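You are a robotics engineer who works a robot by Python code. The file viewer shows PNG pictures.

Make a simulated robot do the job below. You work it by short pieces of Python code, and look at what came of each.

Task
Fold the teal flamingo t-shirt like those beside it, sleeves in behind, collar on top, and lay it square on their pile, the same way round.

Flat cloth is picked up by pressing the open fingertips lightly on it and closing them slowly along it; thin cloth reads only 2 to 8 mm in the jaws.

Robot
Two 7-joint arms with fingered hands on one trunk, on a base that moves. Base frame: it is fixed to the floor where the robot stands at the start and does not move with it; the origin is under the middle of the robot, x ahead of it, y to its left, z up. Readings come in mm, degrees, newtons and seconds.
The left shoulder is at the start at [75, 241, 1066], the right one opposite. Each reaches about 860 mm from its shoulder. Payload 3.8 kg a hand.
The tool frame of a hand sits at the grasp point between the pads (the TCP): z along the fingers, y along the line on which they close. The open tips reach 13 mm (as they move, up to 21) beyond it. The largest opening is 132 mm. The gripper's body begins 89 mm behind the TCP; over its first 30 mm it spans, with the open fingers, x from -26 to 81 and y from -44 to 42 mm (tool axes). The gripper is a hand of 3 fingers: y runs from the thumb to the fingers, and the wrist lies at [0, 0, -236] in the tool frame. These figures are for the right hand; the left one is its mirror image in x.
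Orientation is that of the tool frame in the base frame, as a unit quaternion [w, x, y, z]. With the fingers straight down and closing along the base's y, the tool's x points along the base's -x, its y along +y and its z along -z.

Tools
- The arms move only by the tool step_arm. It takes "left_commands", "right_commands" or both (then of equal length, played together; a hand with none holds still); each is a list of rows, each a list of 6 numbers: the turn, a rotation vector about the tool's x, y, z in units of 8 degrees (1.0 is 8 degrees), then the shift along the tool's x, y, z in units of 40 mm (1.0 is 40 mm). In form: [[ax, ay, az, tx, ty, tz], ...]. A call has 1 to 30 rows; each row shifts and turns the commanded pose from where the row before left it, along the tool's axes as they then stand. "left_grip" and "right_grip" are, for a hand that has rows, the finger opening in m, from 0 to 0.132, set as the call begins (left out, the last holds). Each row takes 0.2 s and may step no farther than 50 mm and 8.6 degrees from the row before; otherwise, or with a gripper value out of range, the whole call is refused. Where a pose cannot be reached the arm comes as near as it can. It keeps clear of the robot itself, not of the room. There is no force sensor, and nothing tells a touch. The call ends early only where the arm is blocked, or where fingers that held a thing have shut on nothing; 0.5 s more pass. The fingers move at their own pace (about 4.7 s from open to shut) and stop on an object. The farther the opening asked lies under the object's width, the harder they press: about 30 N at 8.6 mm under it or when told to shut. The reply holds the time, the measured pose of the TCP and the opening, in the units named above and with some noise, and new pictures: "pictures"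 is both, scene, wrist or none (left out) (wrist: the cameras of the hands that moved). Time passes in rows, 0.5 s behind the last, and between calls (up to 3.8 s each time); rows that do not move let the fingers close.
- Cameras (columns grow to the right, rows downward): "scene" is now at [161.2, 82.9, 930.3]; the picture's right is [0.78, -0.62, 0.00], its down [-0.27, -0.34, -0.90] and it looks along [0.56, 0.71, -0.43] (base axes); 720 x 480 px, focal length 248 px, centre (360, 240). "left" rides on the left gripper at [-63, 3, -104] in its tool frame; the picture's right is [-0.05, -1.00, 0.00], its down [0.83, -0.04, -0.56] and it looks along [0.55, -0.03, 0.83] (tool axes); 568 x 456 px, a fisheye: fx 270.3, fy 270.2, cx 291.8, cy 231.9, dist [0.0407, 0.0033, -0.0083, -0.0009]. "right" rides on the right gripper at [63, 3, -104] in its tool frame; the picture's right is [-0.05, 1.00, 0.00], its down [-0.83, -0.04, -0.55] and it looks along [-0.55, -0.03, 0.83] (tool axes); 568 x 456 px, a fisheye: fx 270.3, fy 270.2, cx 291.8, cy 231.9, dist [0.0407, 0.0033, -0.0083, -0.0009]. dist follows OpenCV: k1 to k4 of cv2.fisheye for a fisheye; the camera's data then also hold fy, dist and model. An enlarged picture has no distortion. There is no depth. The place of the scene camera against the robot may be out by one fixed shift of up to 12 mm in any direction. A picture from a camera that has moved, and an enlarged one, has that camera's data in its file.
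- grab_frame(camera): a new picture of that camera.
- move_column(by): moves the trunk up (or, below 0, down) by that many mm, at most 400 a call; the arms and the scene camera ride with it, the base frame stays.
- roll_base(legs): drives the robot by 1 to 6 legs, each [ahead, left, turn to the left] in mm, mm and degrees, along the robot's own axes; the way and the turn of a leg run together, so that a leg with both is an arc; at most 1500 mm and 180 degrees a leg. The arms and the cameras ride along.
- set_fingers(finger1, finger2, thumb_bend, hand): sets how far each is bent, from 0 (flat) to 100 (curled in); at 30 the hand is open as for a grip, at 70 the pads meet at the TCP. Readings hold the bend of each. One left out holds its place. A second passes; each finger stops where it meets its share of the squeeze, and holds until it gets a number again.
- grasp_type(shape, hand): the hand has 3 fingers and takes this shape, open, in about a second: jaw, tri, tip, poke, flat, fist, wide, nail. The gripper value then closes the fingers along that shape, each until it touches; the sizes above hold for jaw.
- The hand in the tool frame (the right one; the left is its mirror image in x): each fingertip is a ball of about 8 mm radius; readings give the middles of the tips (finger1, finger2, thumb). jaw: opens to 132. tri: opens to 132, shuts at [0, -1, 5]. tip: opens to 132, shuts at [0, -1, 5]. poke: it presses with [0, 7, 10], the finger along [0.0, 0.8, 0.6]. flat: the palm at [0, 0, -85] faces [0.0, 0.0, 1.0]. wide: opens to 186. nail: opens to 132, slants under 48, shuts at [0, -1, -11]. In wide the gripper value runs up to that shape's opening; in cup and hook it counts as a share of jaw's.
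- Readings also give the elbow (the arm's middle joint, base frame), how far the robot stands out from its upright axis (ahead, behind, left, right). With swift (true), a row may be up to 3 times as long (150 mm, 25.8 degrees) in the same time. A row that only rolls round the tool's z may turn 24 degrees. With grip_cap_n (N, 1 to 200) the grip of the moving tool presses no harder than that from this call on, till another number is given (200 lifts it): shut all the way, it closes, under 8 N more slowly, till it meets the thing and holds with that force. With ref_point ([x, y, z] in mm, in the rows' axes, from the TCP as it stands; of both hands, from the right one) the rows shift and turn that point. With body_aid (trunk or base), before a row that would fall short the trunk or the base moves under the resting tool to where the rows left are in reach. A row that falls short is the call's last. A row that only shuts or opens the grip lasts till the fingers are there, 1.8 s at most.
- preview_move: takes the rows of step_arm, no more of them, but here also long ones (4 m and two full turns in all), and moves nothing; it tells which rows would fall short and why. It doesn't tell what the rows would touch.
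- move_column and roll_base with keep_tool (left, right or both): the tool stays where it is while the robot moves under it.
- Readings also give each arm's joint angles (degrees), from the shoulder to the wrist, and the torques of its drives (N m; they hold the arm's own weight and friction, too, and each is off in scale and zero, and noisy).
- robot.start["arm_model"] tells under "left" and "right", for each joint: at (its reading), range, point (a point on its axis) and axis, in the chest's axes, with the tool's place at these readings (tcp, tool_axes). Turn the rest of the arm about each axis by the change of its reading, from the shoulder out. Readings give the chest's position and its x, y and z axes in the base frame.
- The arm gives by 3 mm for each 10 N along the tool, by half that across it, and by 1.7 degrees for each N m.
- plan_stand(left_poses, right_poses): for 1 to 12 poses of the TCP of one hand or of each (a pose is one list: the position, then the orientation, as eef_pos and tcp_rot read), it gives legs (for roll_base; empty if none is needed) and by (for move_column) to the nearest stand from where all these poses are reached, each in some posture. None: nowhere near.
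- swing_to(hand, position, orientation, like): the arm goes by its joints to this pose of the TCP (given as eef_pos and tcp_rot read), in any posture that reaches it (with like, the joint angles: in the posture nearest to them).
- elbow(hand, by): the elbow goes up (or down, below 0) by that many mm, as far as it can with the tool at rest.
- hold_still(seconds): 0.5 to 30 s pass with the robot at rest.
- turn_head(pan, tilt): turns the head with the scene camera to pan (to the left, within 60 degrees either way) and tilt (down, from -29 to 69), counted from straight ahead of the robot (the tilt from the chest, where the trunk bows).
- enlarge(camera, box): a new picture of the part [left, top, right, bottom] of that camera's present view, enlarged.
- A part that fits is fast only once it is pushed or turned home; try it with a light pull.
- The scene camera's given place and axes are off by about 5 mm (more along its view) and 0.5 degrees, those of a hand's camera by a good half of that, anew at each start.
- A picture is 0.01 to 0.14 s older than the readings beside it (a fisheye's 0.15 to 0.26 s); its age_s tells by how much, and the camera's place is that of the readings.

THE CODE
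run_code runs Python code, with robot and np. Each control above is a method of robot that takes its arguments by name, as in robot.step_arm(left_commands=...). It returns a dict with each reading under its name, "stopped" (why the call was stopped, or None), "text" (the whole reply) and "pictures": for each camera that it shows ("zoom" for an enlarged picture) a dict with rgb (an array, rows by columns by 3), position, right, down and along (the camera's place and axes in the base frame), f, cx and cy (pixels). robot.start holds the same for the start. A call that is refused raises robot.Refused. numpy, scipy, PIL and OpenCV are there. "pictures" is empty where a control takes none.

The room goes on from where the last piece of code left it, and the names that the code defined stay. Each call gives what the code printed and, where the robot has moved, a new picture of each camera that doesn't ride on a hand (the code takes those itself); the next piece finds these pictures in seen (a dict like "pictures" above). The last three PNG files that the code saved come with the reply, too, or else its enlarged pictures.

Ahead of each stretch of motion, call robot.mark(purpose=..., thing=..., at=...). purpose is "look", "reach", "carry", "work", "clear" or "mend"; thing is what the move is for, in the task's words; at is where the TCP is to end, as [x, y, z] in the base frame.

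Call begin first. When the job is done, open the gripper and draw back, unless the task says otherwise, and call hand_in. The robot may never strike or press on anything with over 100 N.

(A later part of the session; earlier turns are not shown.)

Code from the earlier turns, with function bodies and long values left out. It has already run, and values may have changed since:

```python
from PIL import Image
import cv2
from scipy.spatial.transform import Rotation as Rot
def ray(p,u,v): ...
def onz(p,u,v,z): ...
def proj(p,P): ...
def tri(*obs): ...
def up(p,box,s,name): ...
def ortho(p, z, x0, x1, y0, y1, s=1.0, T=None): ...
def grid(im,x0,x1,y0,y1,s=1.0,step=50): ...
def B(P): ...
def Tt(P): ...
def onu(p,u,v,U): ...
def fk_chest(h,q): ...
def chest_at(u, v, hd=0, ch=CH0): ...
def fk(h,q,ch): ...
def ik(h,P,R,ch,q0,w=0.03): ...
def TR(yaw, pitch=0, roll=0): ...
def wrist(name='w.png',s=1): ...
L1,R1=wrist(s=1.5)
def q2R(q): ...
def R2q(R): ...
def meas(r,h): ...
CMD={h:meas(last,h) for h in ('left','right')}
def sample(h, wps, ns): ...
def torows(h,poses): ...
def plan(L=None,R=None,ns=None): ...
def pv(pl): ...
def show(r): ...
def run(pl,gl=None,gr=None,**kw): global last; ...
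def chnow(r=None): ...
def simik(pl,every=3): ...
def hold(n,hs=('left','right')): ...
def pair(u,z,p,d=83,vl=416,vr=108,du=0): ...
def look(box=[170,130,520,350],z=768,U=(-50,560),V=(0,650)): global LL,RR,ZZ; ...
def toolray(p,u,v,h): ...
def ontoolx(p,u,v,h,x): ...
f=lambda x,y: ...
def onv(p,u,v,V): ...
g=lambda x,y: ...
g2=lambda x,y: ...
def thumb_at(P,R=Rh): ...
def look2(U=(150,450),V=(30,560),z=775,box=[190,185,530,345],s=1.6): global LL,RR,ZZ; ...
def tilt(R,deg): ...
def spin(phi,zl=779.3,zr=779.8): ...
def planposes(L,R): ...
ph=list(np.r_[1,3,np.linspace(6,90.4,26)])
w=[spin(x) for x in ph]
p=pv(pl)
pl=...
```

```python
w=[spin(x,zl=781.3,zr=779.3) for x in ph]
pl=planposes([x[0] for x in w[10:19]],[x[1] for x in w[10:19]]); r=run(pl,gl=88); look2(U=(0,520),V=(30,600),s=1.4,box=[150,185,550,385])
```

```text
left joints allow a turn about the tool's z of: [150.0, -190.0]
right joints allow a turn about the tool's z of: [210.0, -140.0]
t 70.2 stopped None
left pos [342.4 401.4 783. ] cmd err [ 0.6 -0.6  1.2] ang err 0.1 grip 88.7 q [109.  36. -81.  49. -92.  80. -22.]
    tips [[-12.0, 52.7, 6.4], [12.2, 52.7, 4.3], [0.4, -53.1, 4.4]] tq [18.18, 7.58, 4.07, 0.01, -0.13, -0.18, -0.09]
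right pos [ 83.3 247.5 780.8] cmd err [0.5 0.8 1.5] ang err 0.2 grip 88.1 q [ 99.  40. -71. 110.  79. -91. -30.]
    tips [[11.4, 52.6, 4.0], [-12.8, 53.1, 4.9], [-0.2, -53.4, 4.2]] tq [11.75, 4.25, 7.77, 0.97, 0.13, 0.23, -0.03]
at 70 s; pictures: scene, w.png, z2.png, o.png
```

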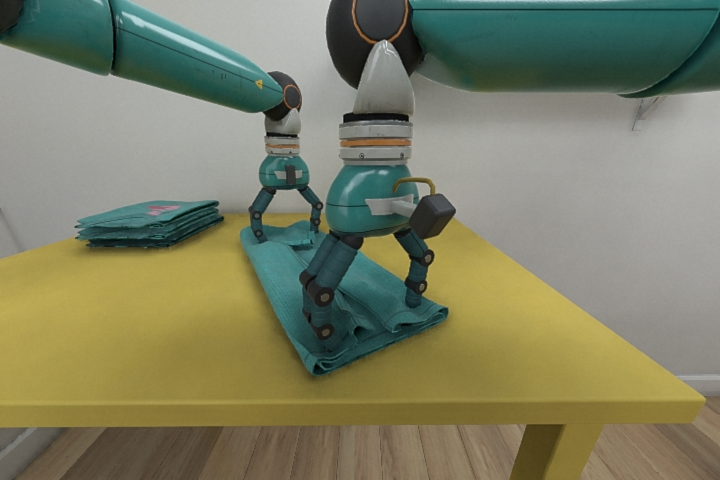

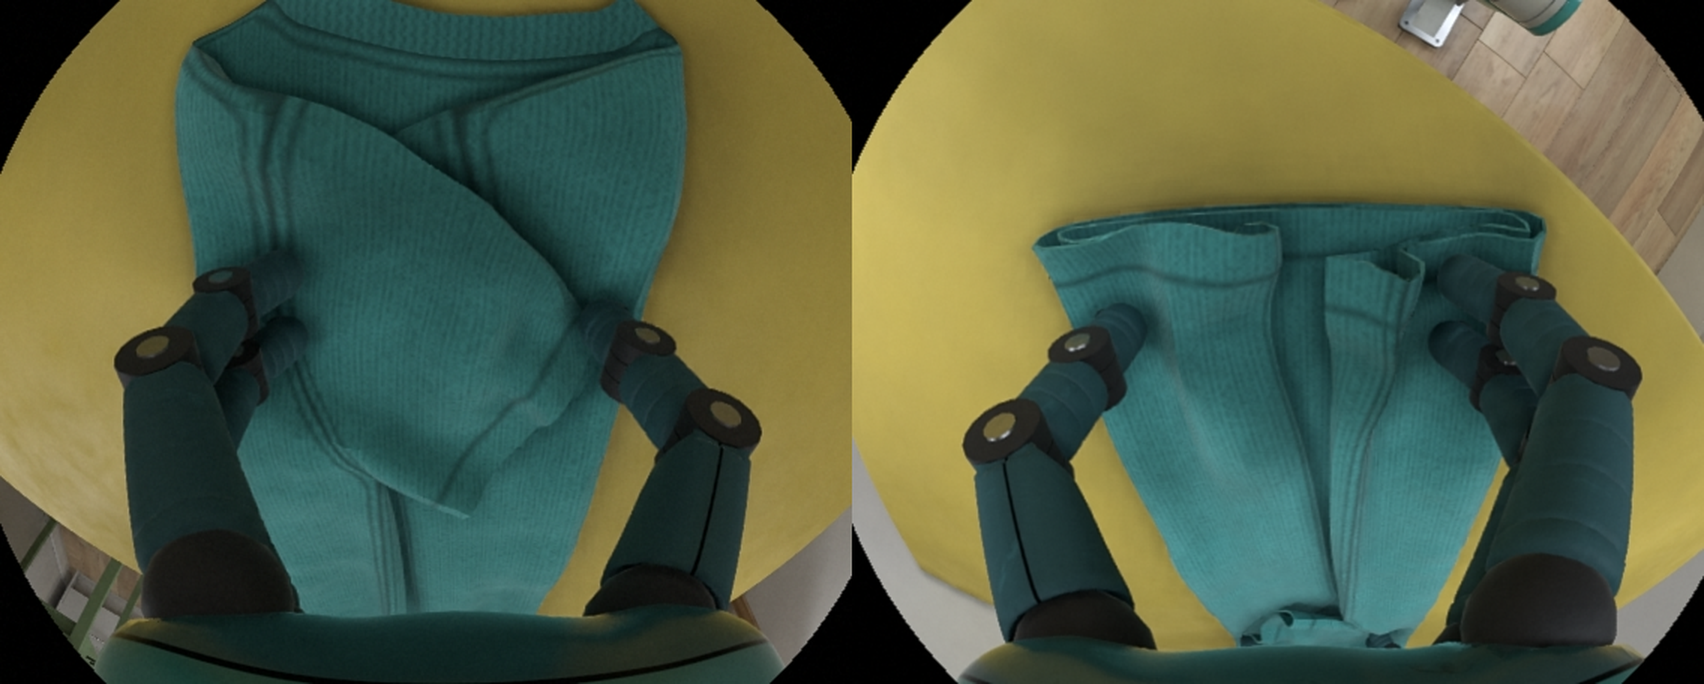

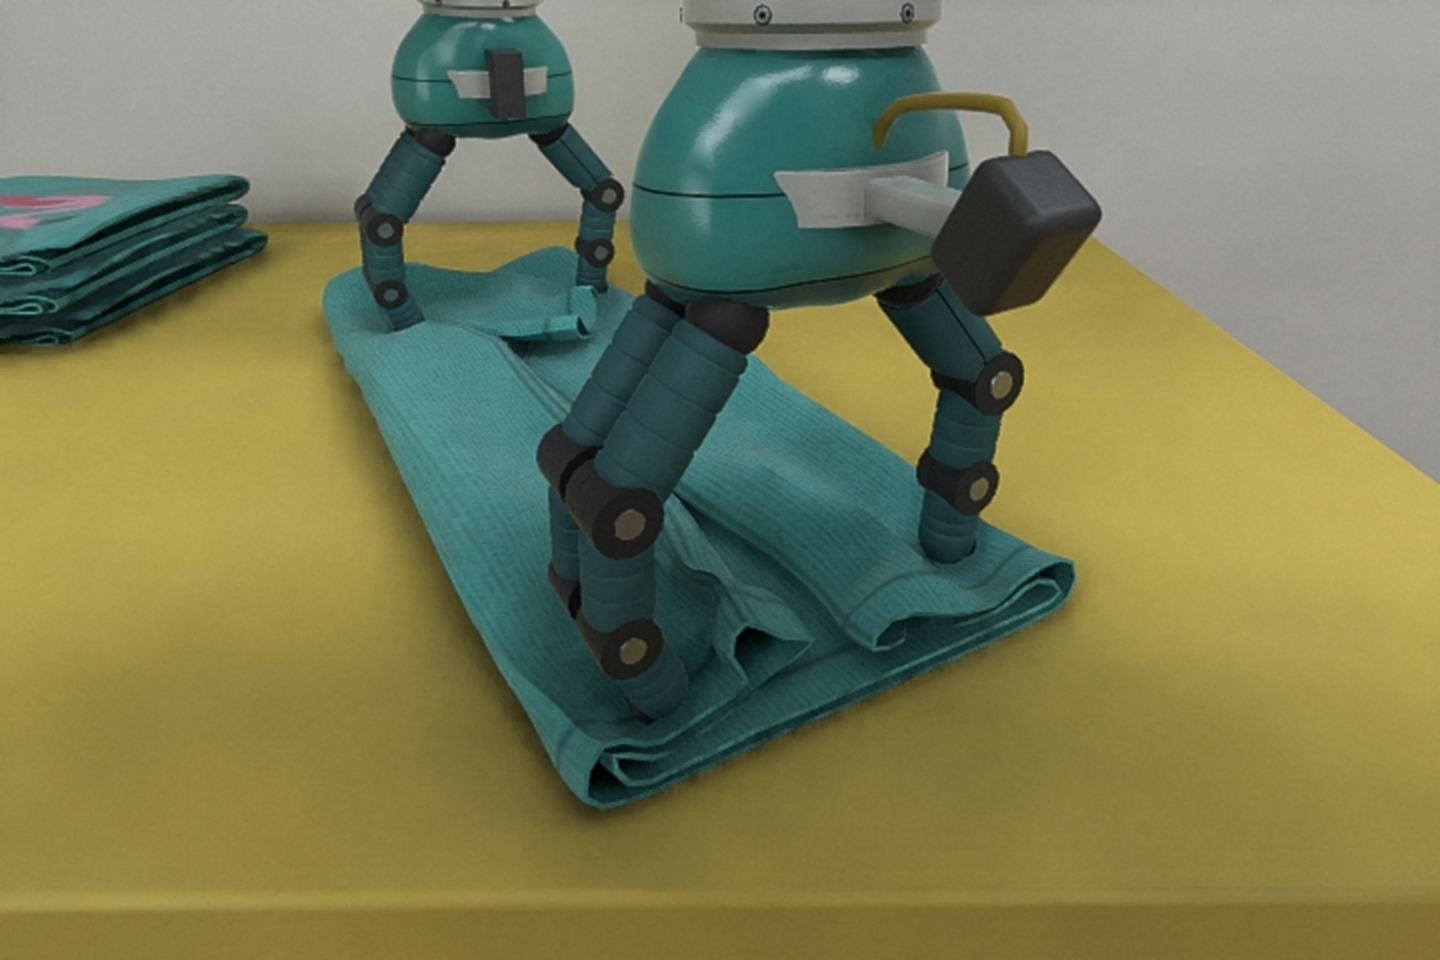

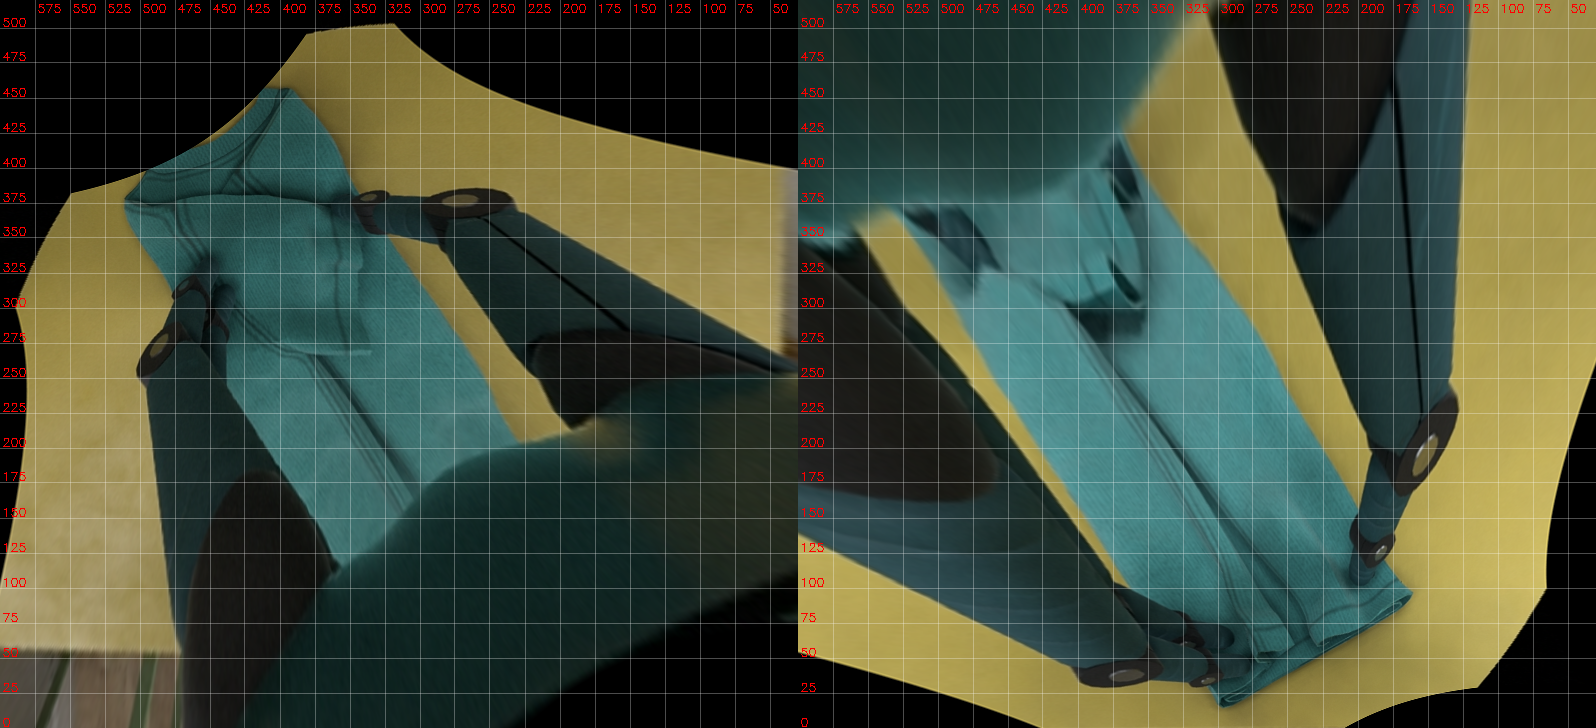

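```python
w=[spin(x,zl=781.5,zr=779.0) for x in ph]
pl=planposes([x[0] for x in w[19:]],[x[1] for x in w[19:]]); r=run(pl); look2(U=(-30,520),V=(200,650),s=1.6,box=[60,185,420,425])
```

```text
left joints allow a turn about the tool's z of: [120.0, -220.0]
right joints allow a turn about the tool's z of: [170.0, -170.0]
t 72.6 stopped None
left pos [357.5 401.1 783.4] cmd err [ 0.5 -0.9  1.1] ang err 0.3 grip 87.0 q [108.  37. -80.  50. -93.  76. -53.]
    tips [[-12.0, 52.7, 6.4], [11.9, 51.4, 4.2], [0.4, -53.1, 4.4]] tq [19.25, 6.71, 4.18, -0.38, 0.07, -0.05, -0.16]
right pos [ 55.3 400.  780.8] cmd err [0.3 0.9 1.8] ang err 0.5 grip 89.8 q [105.  14. -71.  88.  76. -93.   5.]
    tips [[11.7, 52.7, 5.3], [-12.3, 54.7, 4.8], [-0.2, -53.4, 4.2]] tq [12.4, 2.57, 7.39, 0.65, -0.23, -0.06, 0.02]
at 73 s; pictures: scene, w.png, z2.png, o.png
```

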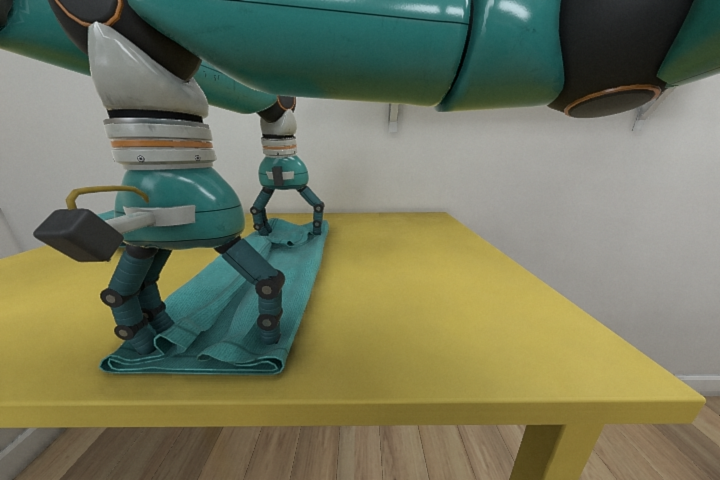

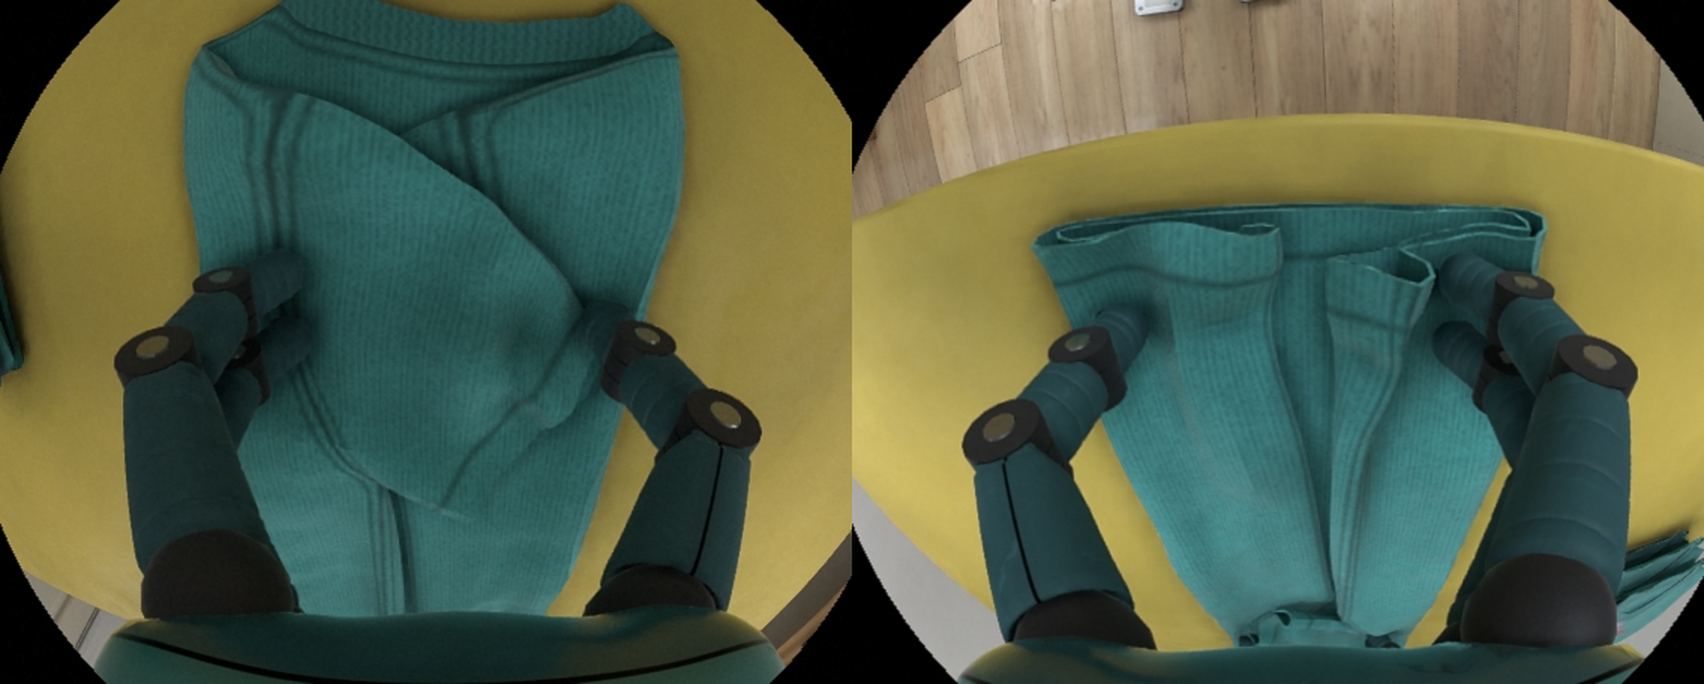

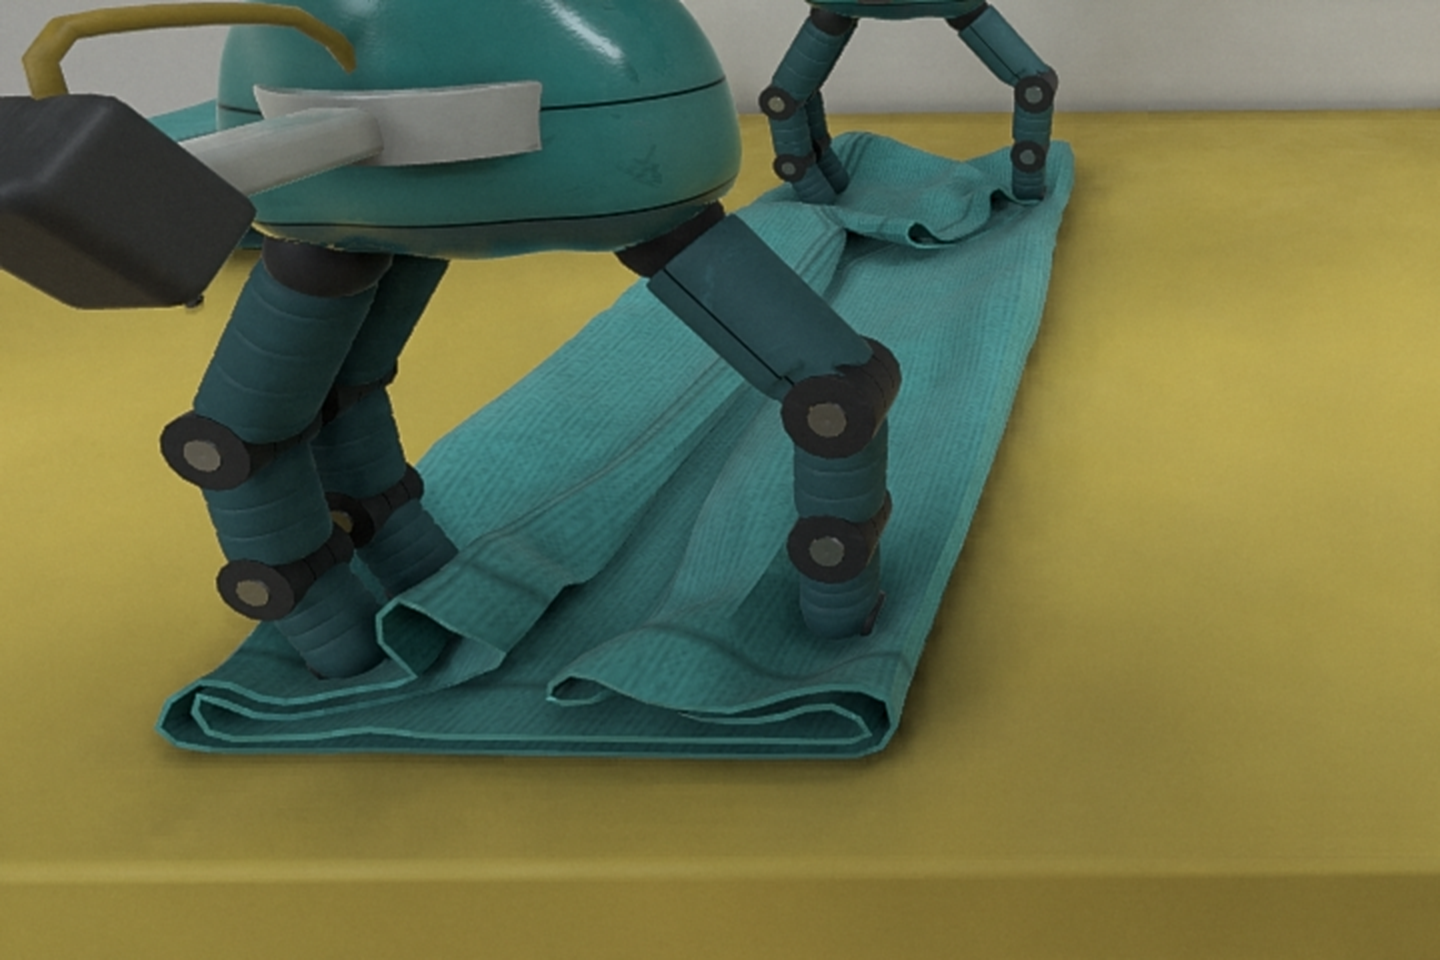

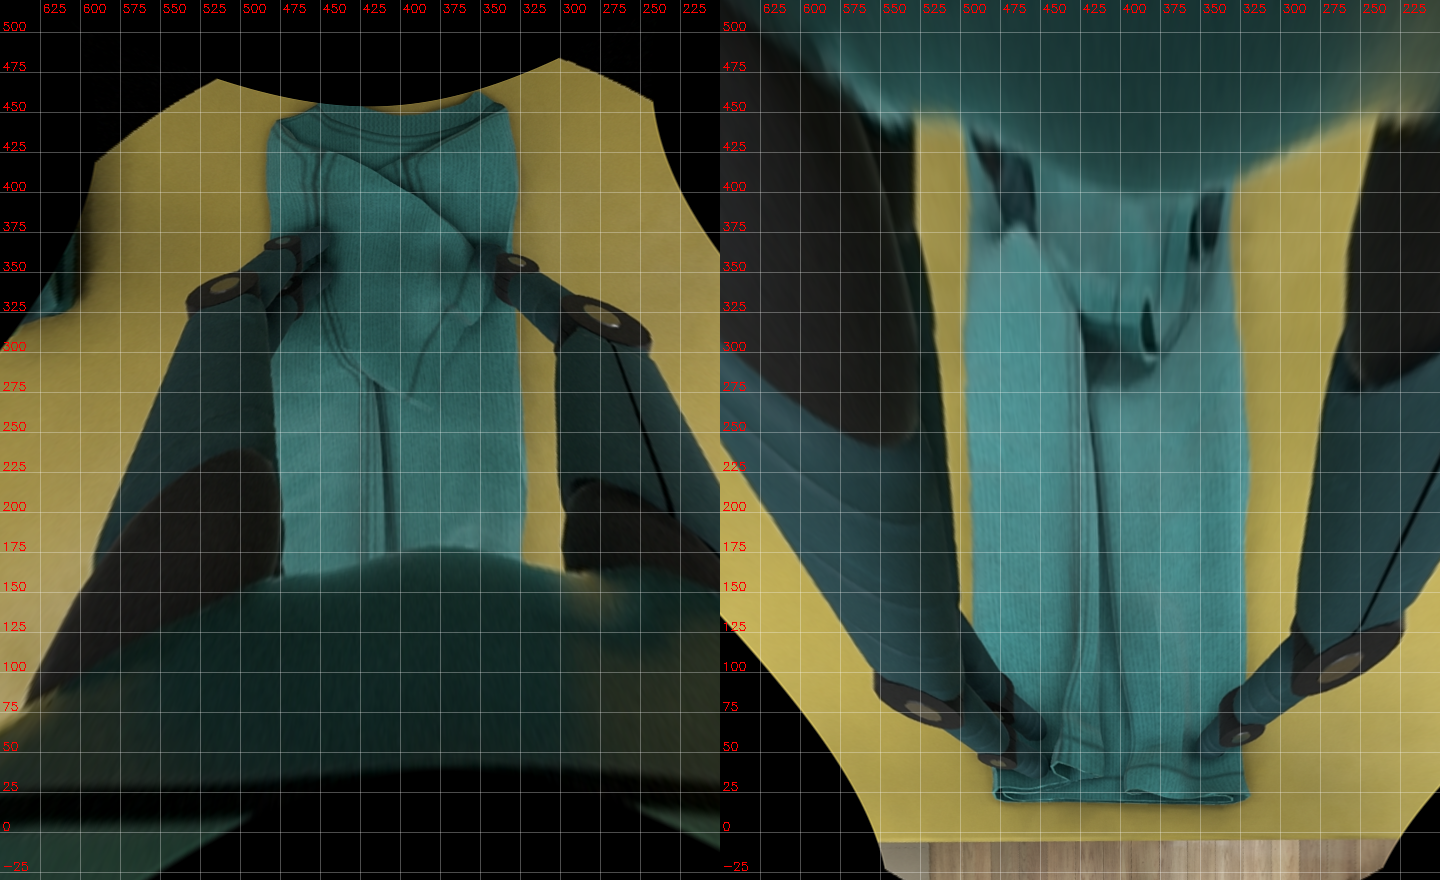

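```python
im=cv2.resize(L1['rgb'],None,fx=2,fy=2,interpolation=cv2.INTER_CUBIC)
for du,col in ((100,(255,0,0)),(170,(255,255,0)),(240,(255,255,255))):
    pts=np.array([[-418+du,265+dv,750] for dv in np.linspace(-200,200,21)])
    for x,y in proj(L1,B(pts))*2: cv2.circle(im,(int(x),int(y)),3,col,-1)
Image.fromarray(im[300:,650:]).resize((972,1224)).save('z.png')
HL=lambda p,t=5: Rot.from_euler('x',-t,degrees=True).as_matrix()@TR(180,p)
HR=lambda p,t=5: Rot.from_euler('x',t,degrees=True).as_matrix()@TR(180,p)
print(HL(0)[:,2],HR(0)[:,2])
pl=plan(L=[((355,403,815),tilt(TR(92),-8)),((215,470,850),TR(135,5,-3)),((80,470,835),TR(172,0,-5)),((50,457,812),HL(0))],
        R=[((55,398,815),TR(92)),((52,352,830),TR(135,0,3)),((50,340,825),TR(172,0,5)),((50,343,812),HR(0))],ns=[3,7,6,3])
p=pv(pl)
```

```text
[ 0.  -0.1 -1. ] [ 0.   0.1 -1. ]
left rows 19 max turn 6.2 max shift 29.5
right rows 19 max turn 6.2 max shift 15.1
every row is in reach
left fingertips at the last pose, as now bent (base frame): [[329.0, 549.0, 805.0], [334.0, 526.0, 808.0], [434.0, 559.0, 808.0]]
right fingertips at the last pose, as now bent (base frame): [[355.0, 416.0, 806.0], [349.0, 439.0, 808.0], [458.0, 449.0, 808.0]]
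at 73 s; pictures: scene, z.png
```

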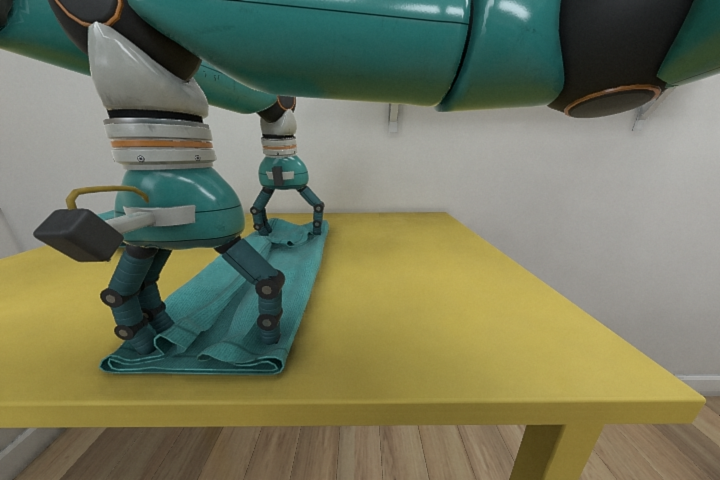

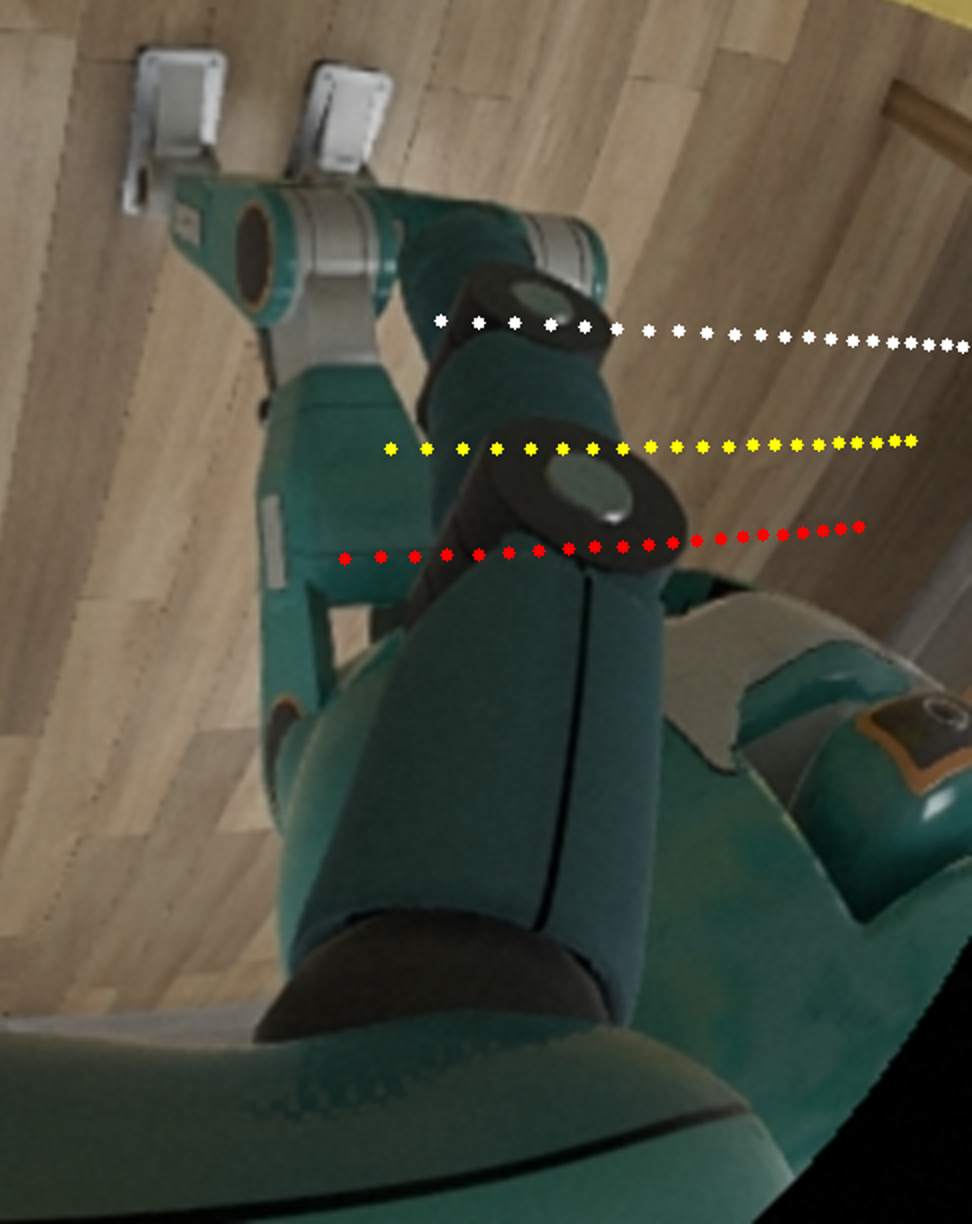

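```python
robot.mark(purpose='reach',thing='teal flamingo t-shirt (hem corners)',at=B([50,457,778]).tolist())
pl1={h:(pl[h][0][:3],pl[h][1][:3]) for h in pl}; pl2={h:(pl[h][0][3:],pl[h][1][3:]) for h in pl}
r=run(pl1); r=run(pl2,gl=30,gr=30); look2(U=(-30,320),V=(280,530),s=2.8,z=770,box=[40,185,400,425])
```

```text
left joints allow a turn about the tool's z of: [120.0, -220.0]
right joints allow a turn about the tool's z of: [170.0, -170.0]
t 74.0 stopped None
left pos [356.4 403.4 815.3] cmd err [1.4 0.4 0.3] ang err 0.2 grip 88.7 q [110.  40. -79.  52. -92.  78. -51.]
    tips [[-12.0, 52.7, 6.4], [12.0, 52.2, 5.0], [0.4, -53.1, 4.4]] tq [19.69, 6.56, 4.91, -0.41, 0.06, 0.04, -0.15]
right pos [ 55.7 399.1 815.2] cmd err [0.7 1.1 0.2] ang err 0.2 grip 90.4 q [108.  15. -69.  90.  80. -95.   5.]
    tips [[11.7, 52.7, 5.3], [-12.7, 53.3, 5.6], [-0.2, -53.4, 4.2]] tq [13.56, 3.81, 9.63, 0.82, 0.01, -0.08, -0.07]
left joints allow a turn about the tool's z of: [240.0, -90.0]
right joints allow a turn about the tool's z of: [260.0, -90.0]
t 77.5 stopped None
left pos [ 50.8 457.2 811.1] cmd err [ 0.8  0.2 -0.9] ang err 0.3 grip 30.6 q [101.  81. -79. 133. -91.  73.  75.]
    tips [[-11.4, 22.0, 5.2], [12.2, 21.9, 4.6], [-0.2, -24.4, 4.2]] tq [10.49, 6.4, 5.26, 0.0, 0.26, 0.02, -0.15]
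right pos [ 50.8 344.3 811.7] cmd err [ 0.8  1.3 -0.3] ang err 0.2 grip 30.6 q [106.  28. -71. 105.  81. -89. -81.]
    tips [[12.2, 22.8, 4.7], [-11.9, 24.0, 4.9], [0.0, -23.4, 4.2]] tq [12.75, 4.44, 9.72, 1.06, -0.11, 0.1, 0.0]
at 78 s; pictures: scene, w.png, z2.png, o.png
```

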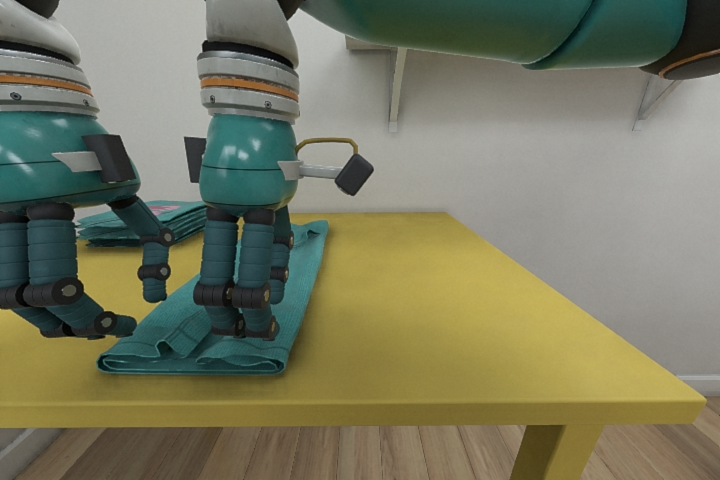

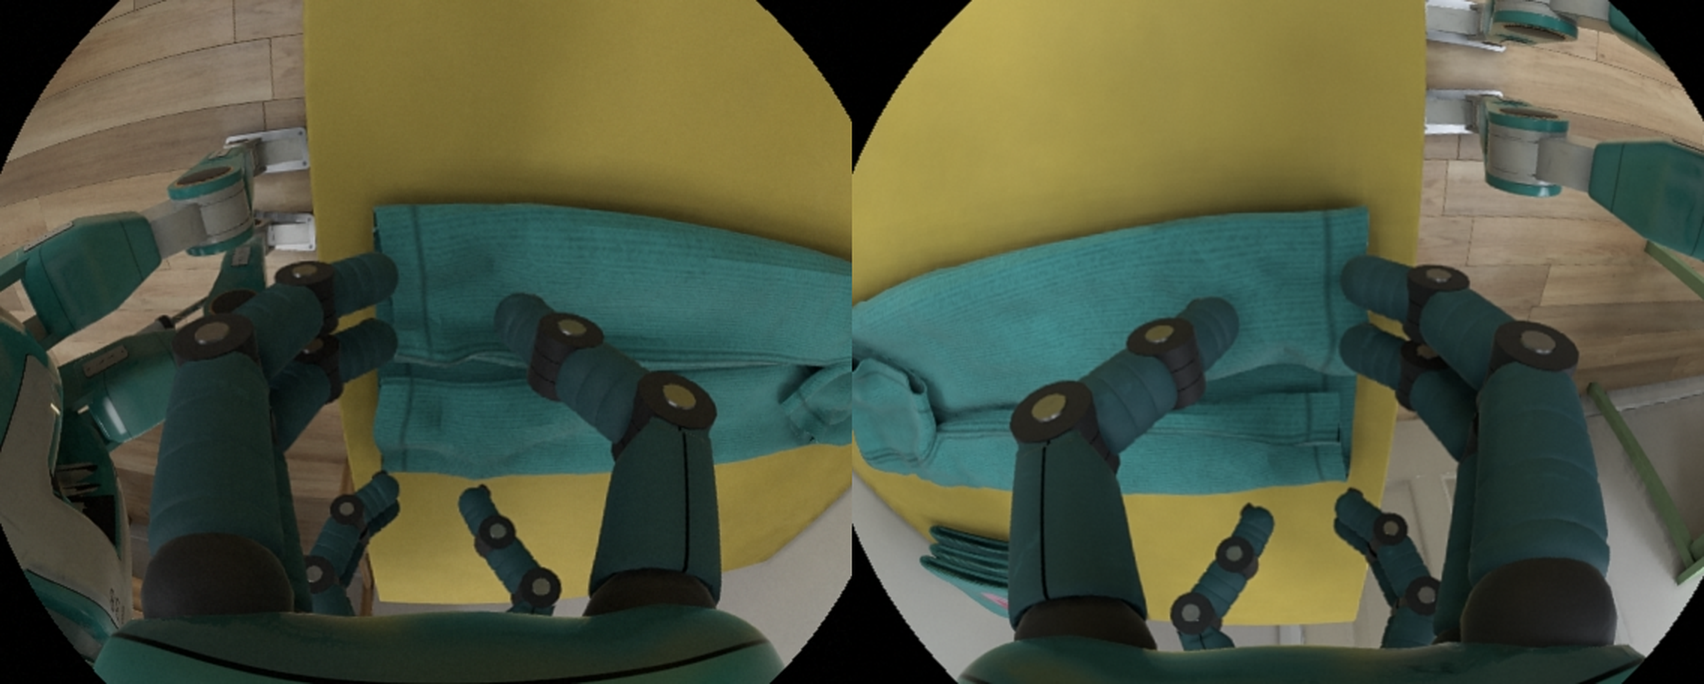

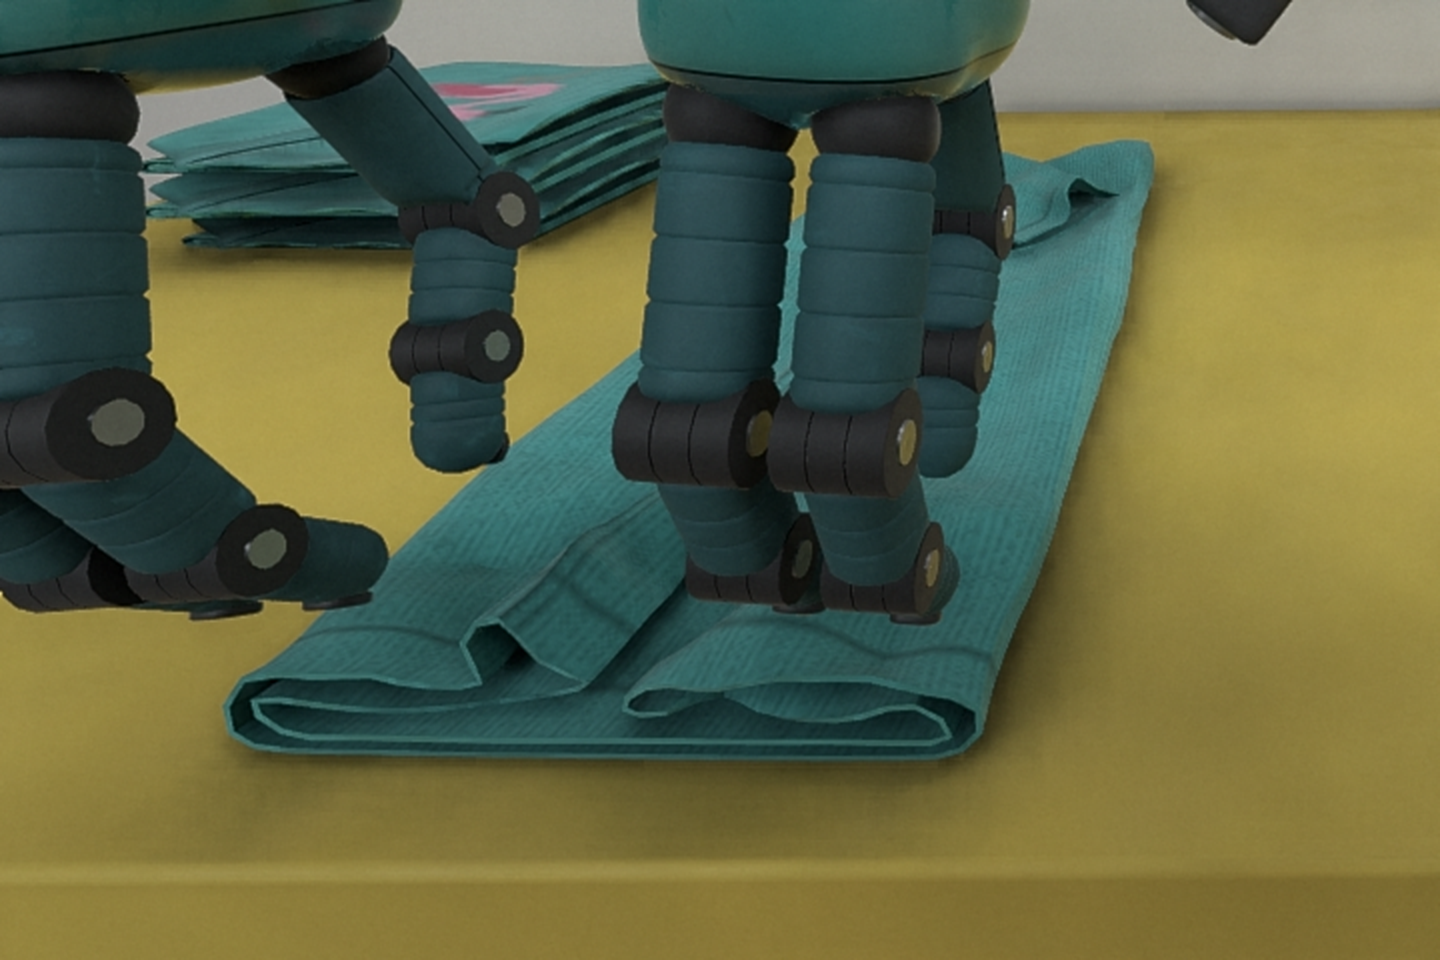

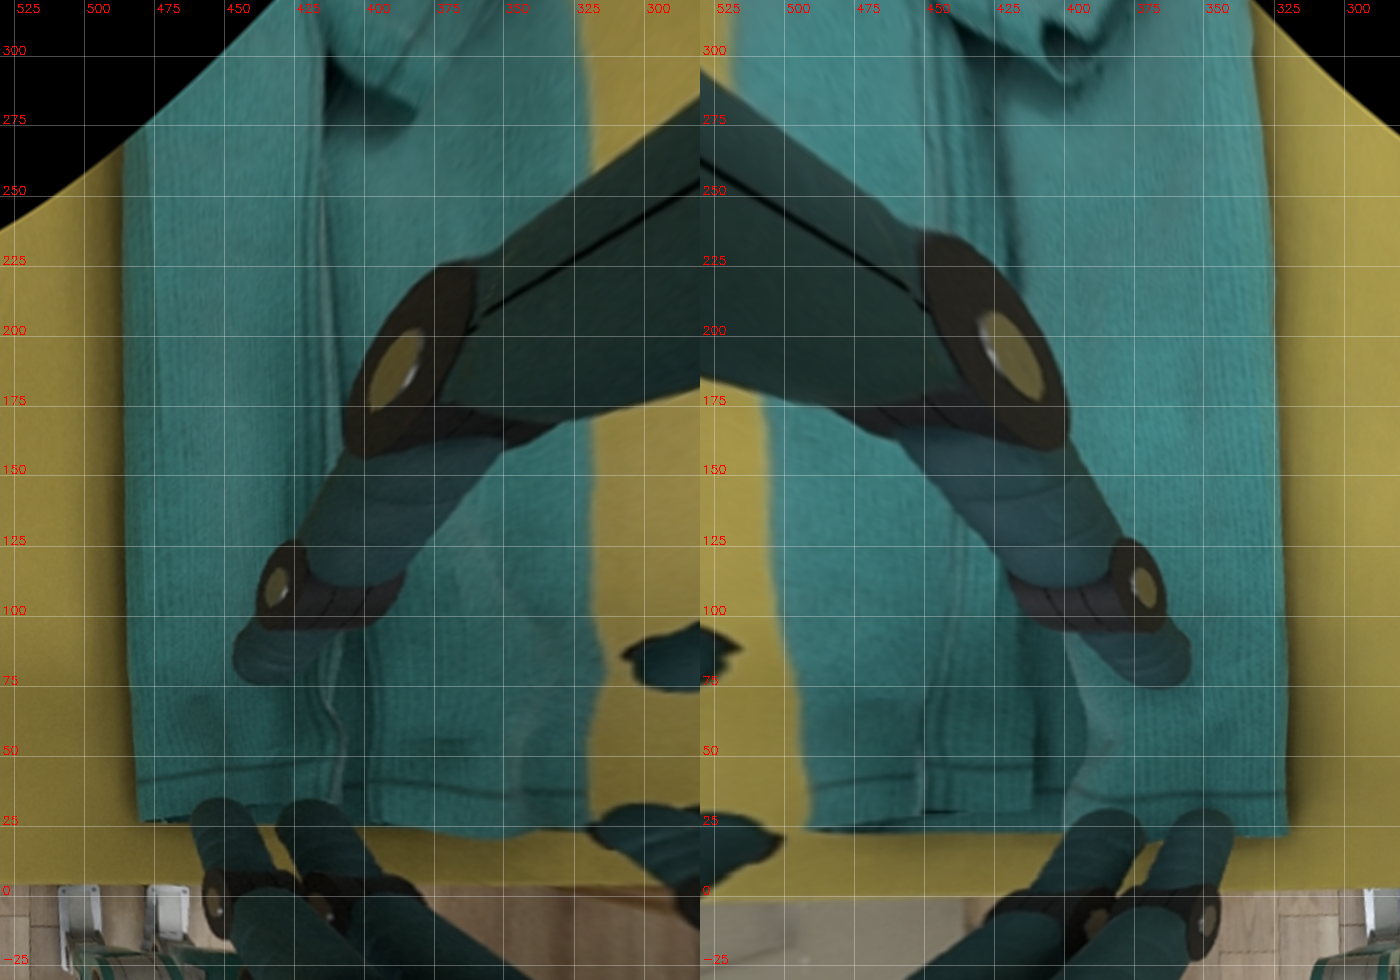

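```python
pl=plan(L=[((53,456,792),HL(0)),((53,456,777),HL(0))],R=[((49,345,793),HR(0)),((49,345,778.5),HR(0))],ns=[2,4])
r=run(pl)
ok=all(0.8<meas(r,h)[0][2]-CMD[h][0][2]<6 for h in CMD); print(ok)
if ok:
    r=run(hold(3),gl=0,gr=0)
look2(U=(-30,320),V=(280,530),s=2.8,z=770,box=[40,185,400,425])
```

```text
left rows 6 max turn 0.0 max shift 11.8
right rows 6 max turn 0.0 max shift 11.1
left joints allow a turn about the tool's z of: [240.0, -90.0]
right joints allow a turn about the tool's z of: [260.0, -90.0]
t 79.2 stopped None
left pos [ 53.7 456.1 778.6] cmd err [0.7 0.1 1.6] ang err 0.3 grip 31.3 q [ 97.  78. -81. 131. -96.  71.  76.]
    tips [[-11.4, 22.0, 5.2], [12.2, 21.9, 4.6], [-0.2, -24.4, 4.2]] tq [9.79, 5.89, 4.23, 0.32, 0.07, 0.06, -0.12]
right pos [ 49.1 346.  781.5] cmd err [0.1 1.  3. ] ang err 0.3 grip 30.3 q [103.  27. -74. 104.  78. -86. -81.]
    tips [[11.9, 23.0, 4.9], [-12.7, 21.4, 5.2], [0.0, -23.4, 4.2]] tq [11.06, 3.02, 6.63, 0.72, -0.19, 0.02, 0.03]
True
left joints allow a turn about the tool's z of: [240.0, -90.0]
right joints allow a turn about the tool's z of: [260.0, -90.0]
t 81.5 stopped None
left pos [ 54.1 455.6 779. ] cmd err [ 1.1 -0.4  2. ] ang err 0.4 grip 0.0 q [ 97.  78. -80. 131. -96.  71.  76.]
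    tips [[-12.1, 6.4, 4.5], [11.3, 6.1, 5.5], [0.2, -6.8, 3.8]] tq [8.81, 7.07, 4.01, 0.44, 0.04, 0.24, -0.12]
right pos [ 49.6 346.4 781.5] cmd err [0.6 1.4 3. ] ang err 0.4 grip 1.0 q [103.  27. -74. 104.  78. -86. -81.]
    tips [[12.5, 7.4, 4.1], [-12.4, 6.3, 5.9], [0.7, -8.6, 2.6]] tq [11.12, 4.19, 6.36, 0.84, 0.26, -0.07, -0.01]
at 82 s; pictures: scene, w.png, z2.png, o.png
```

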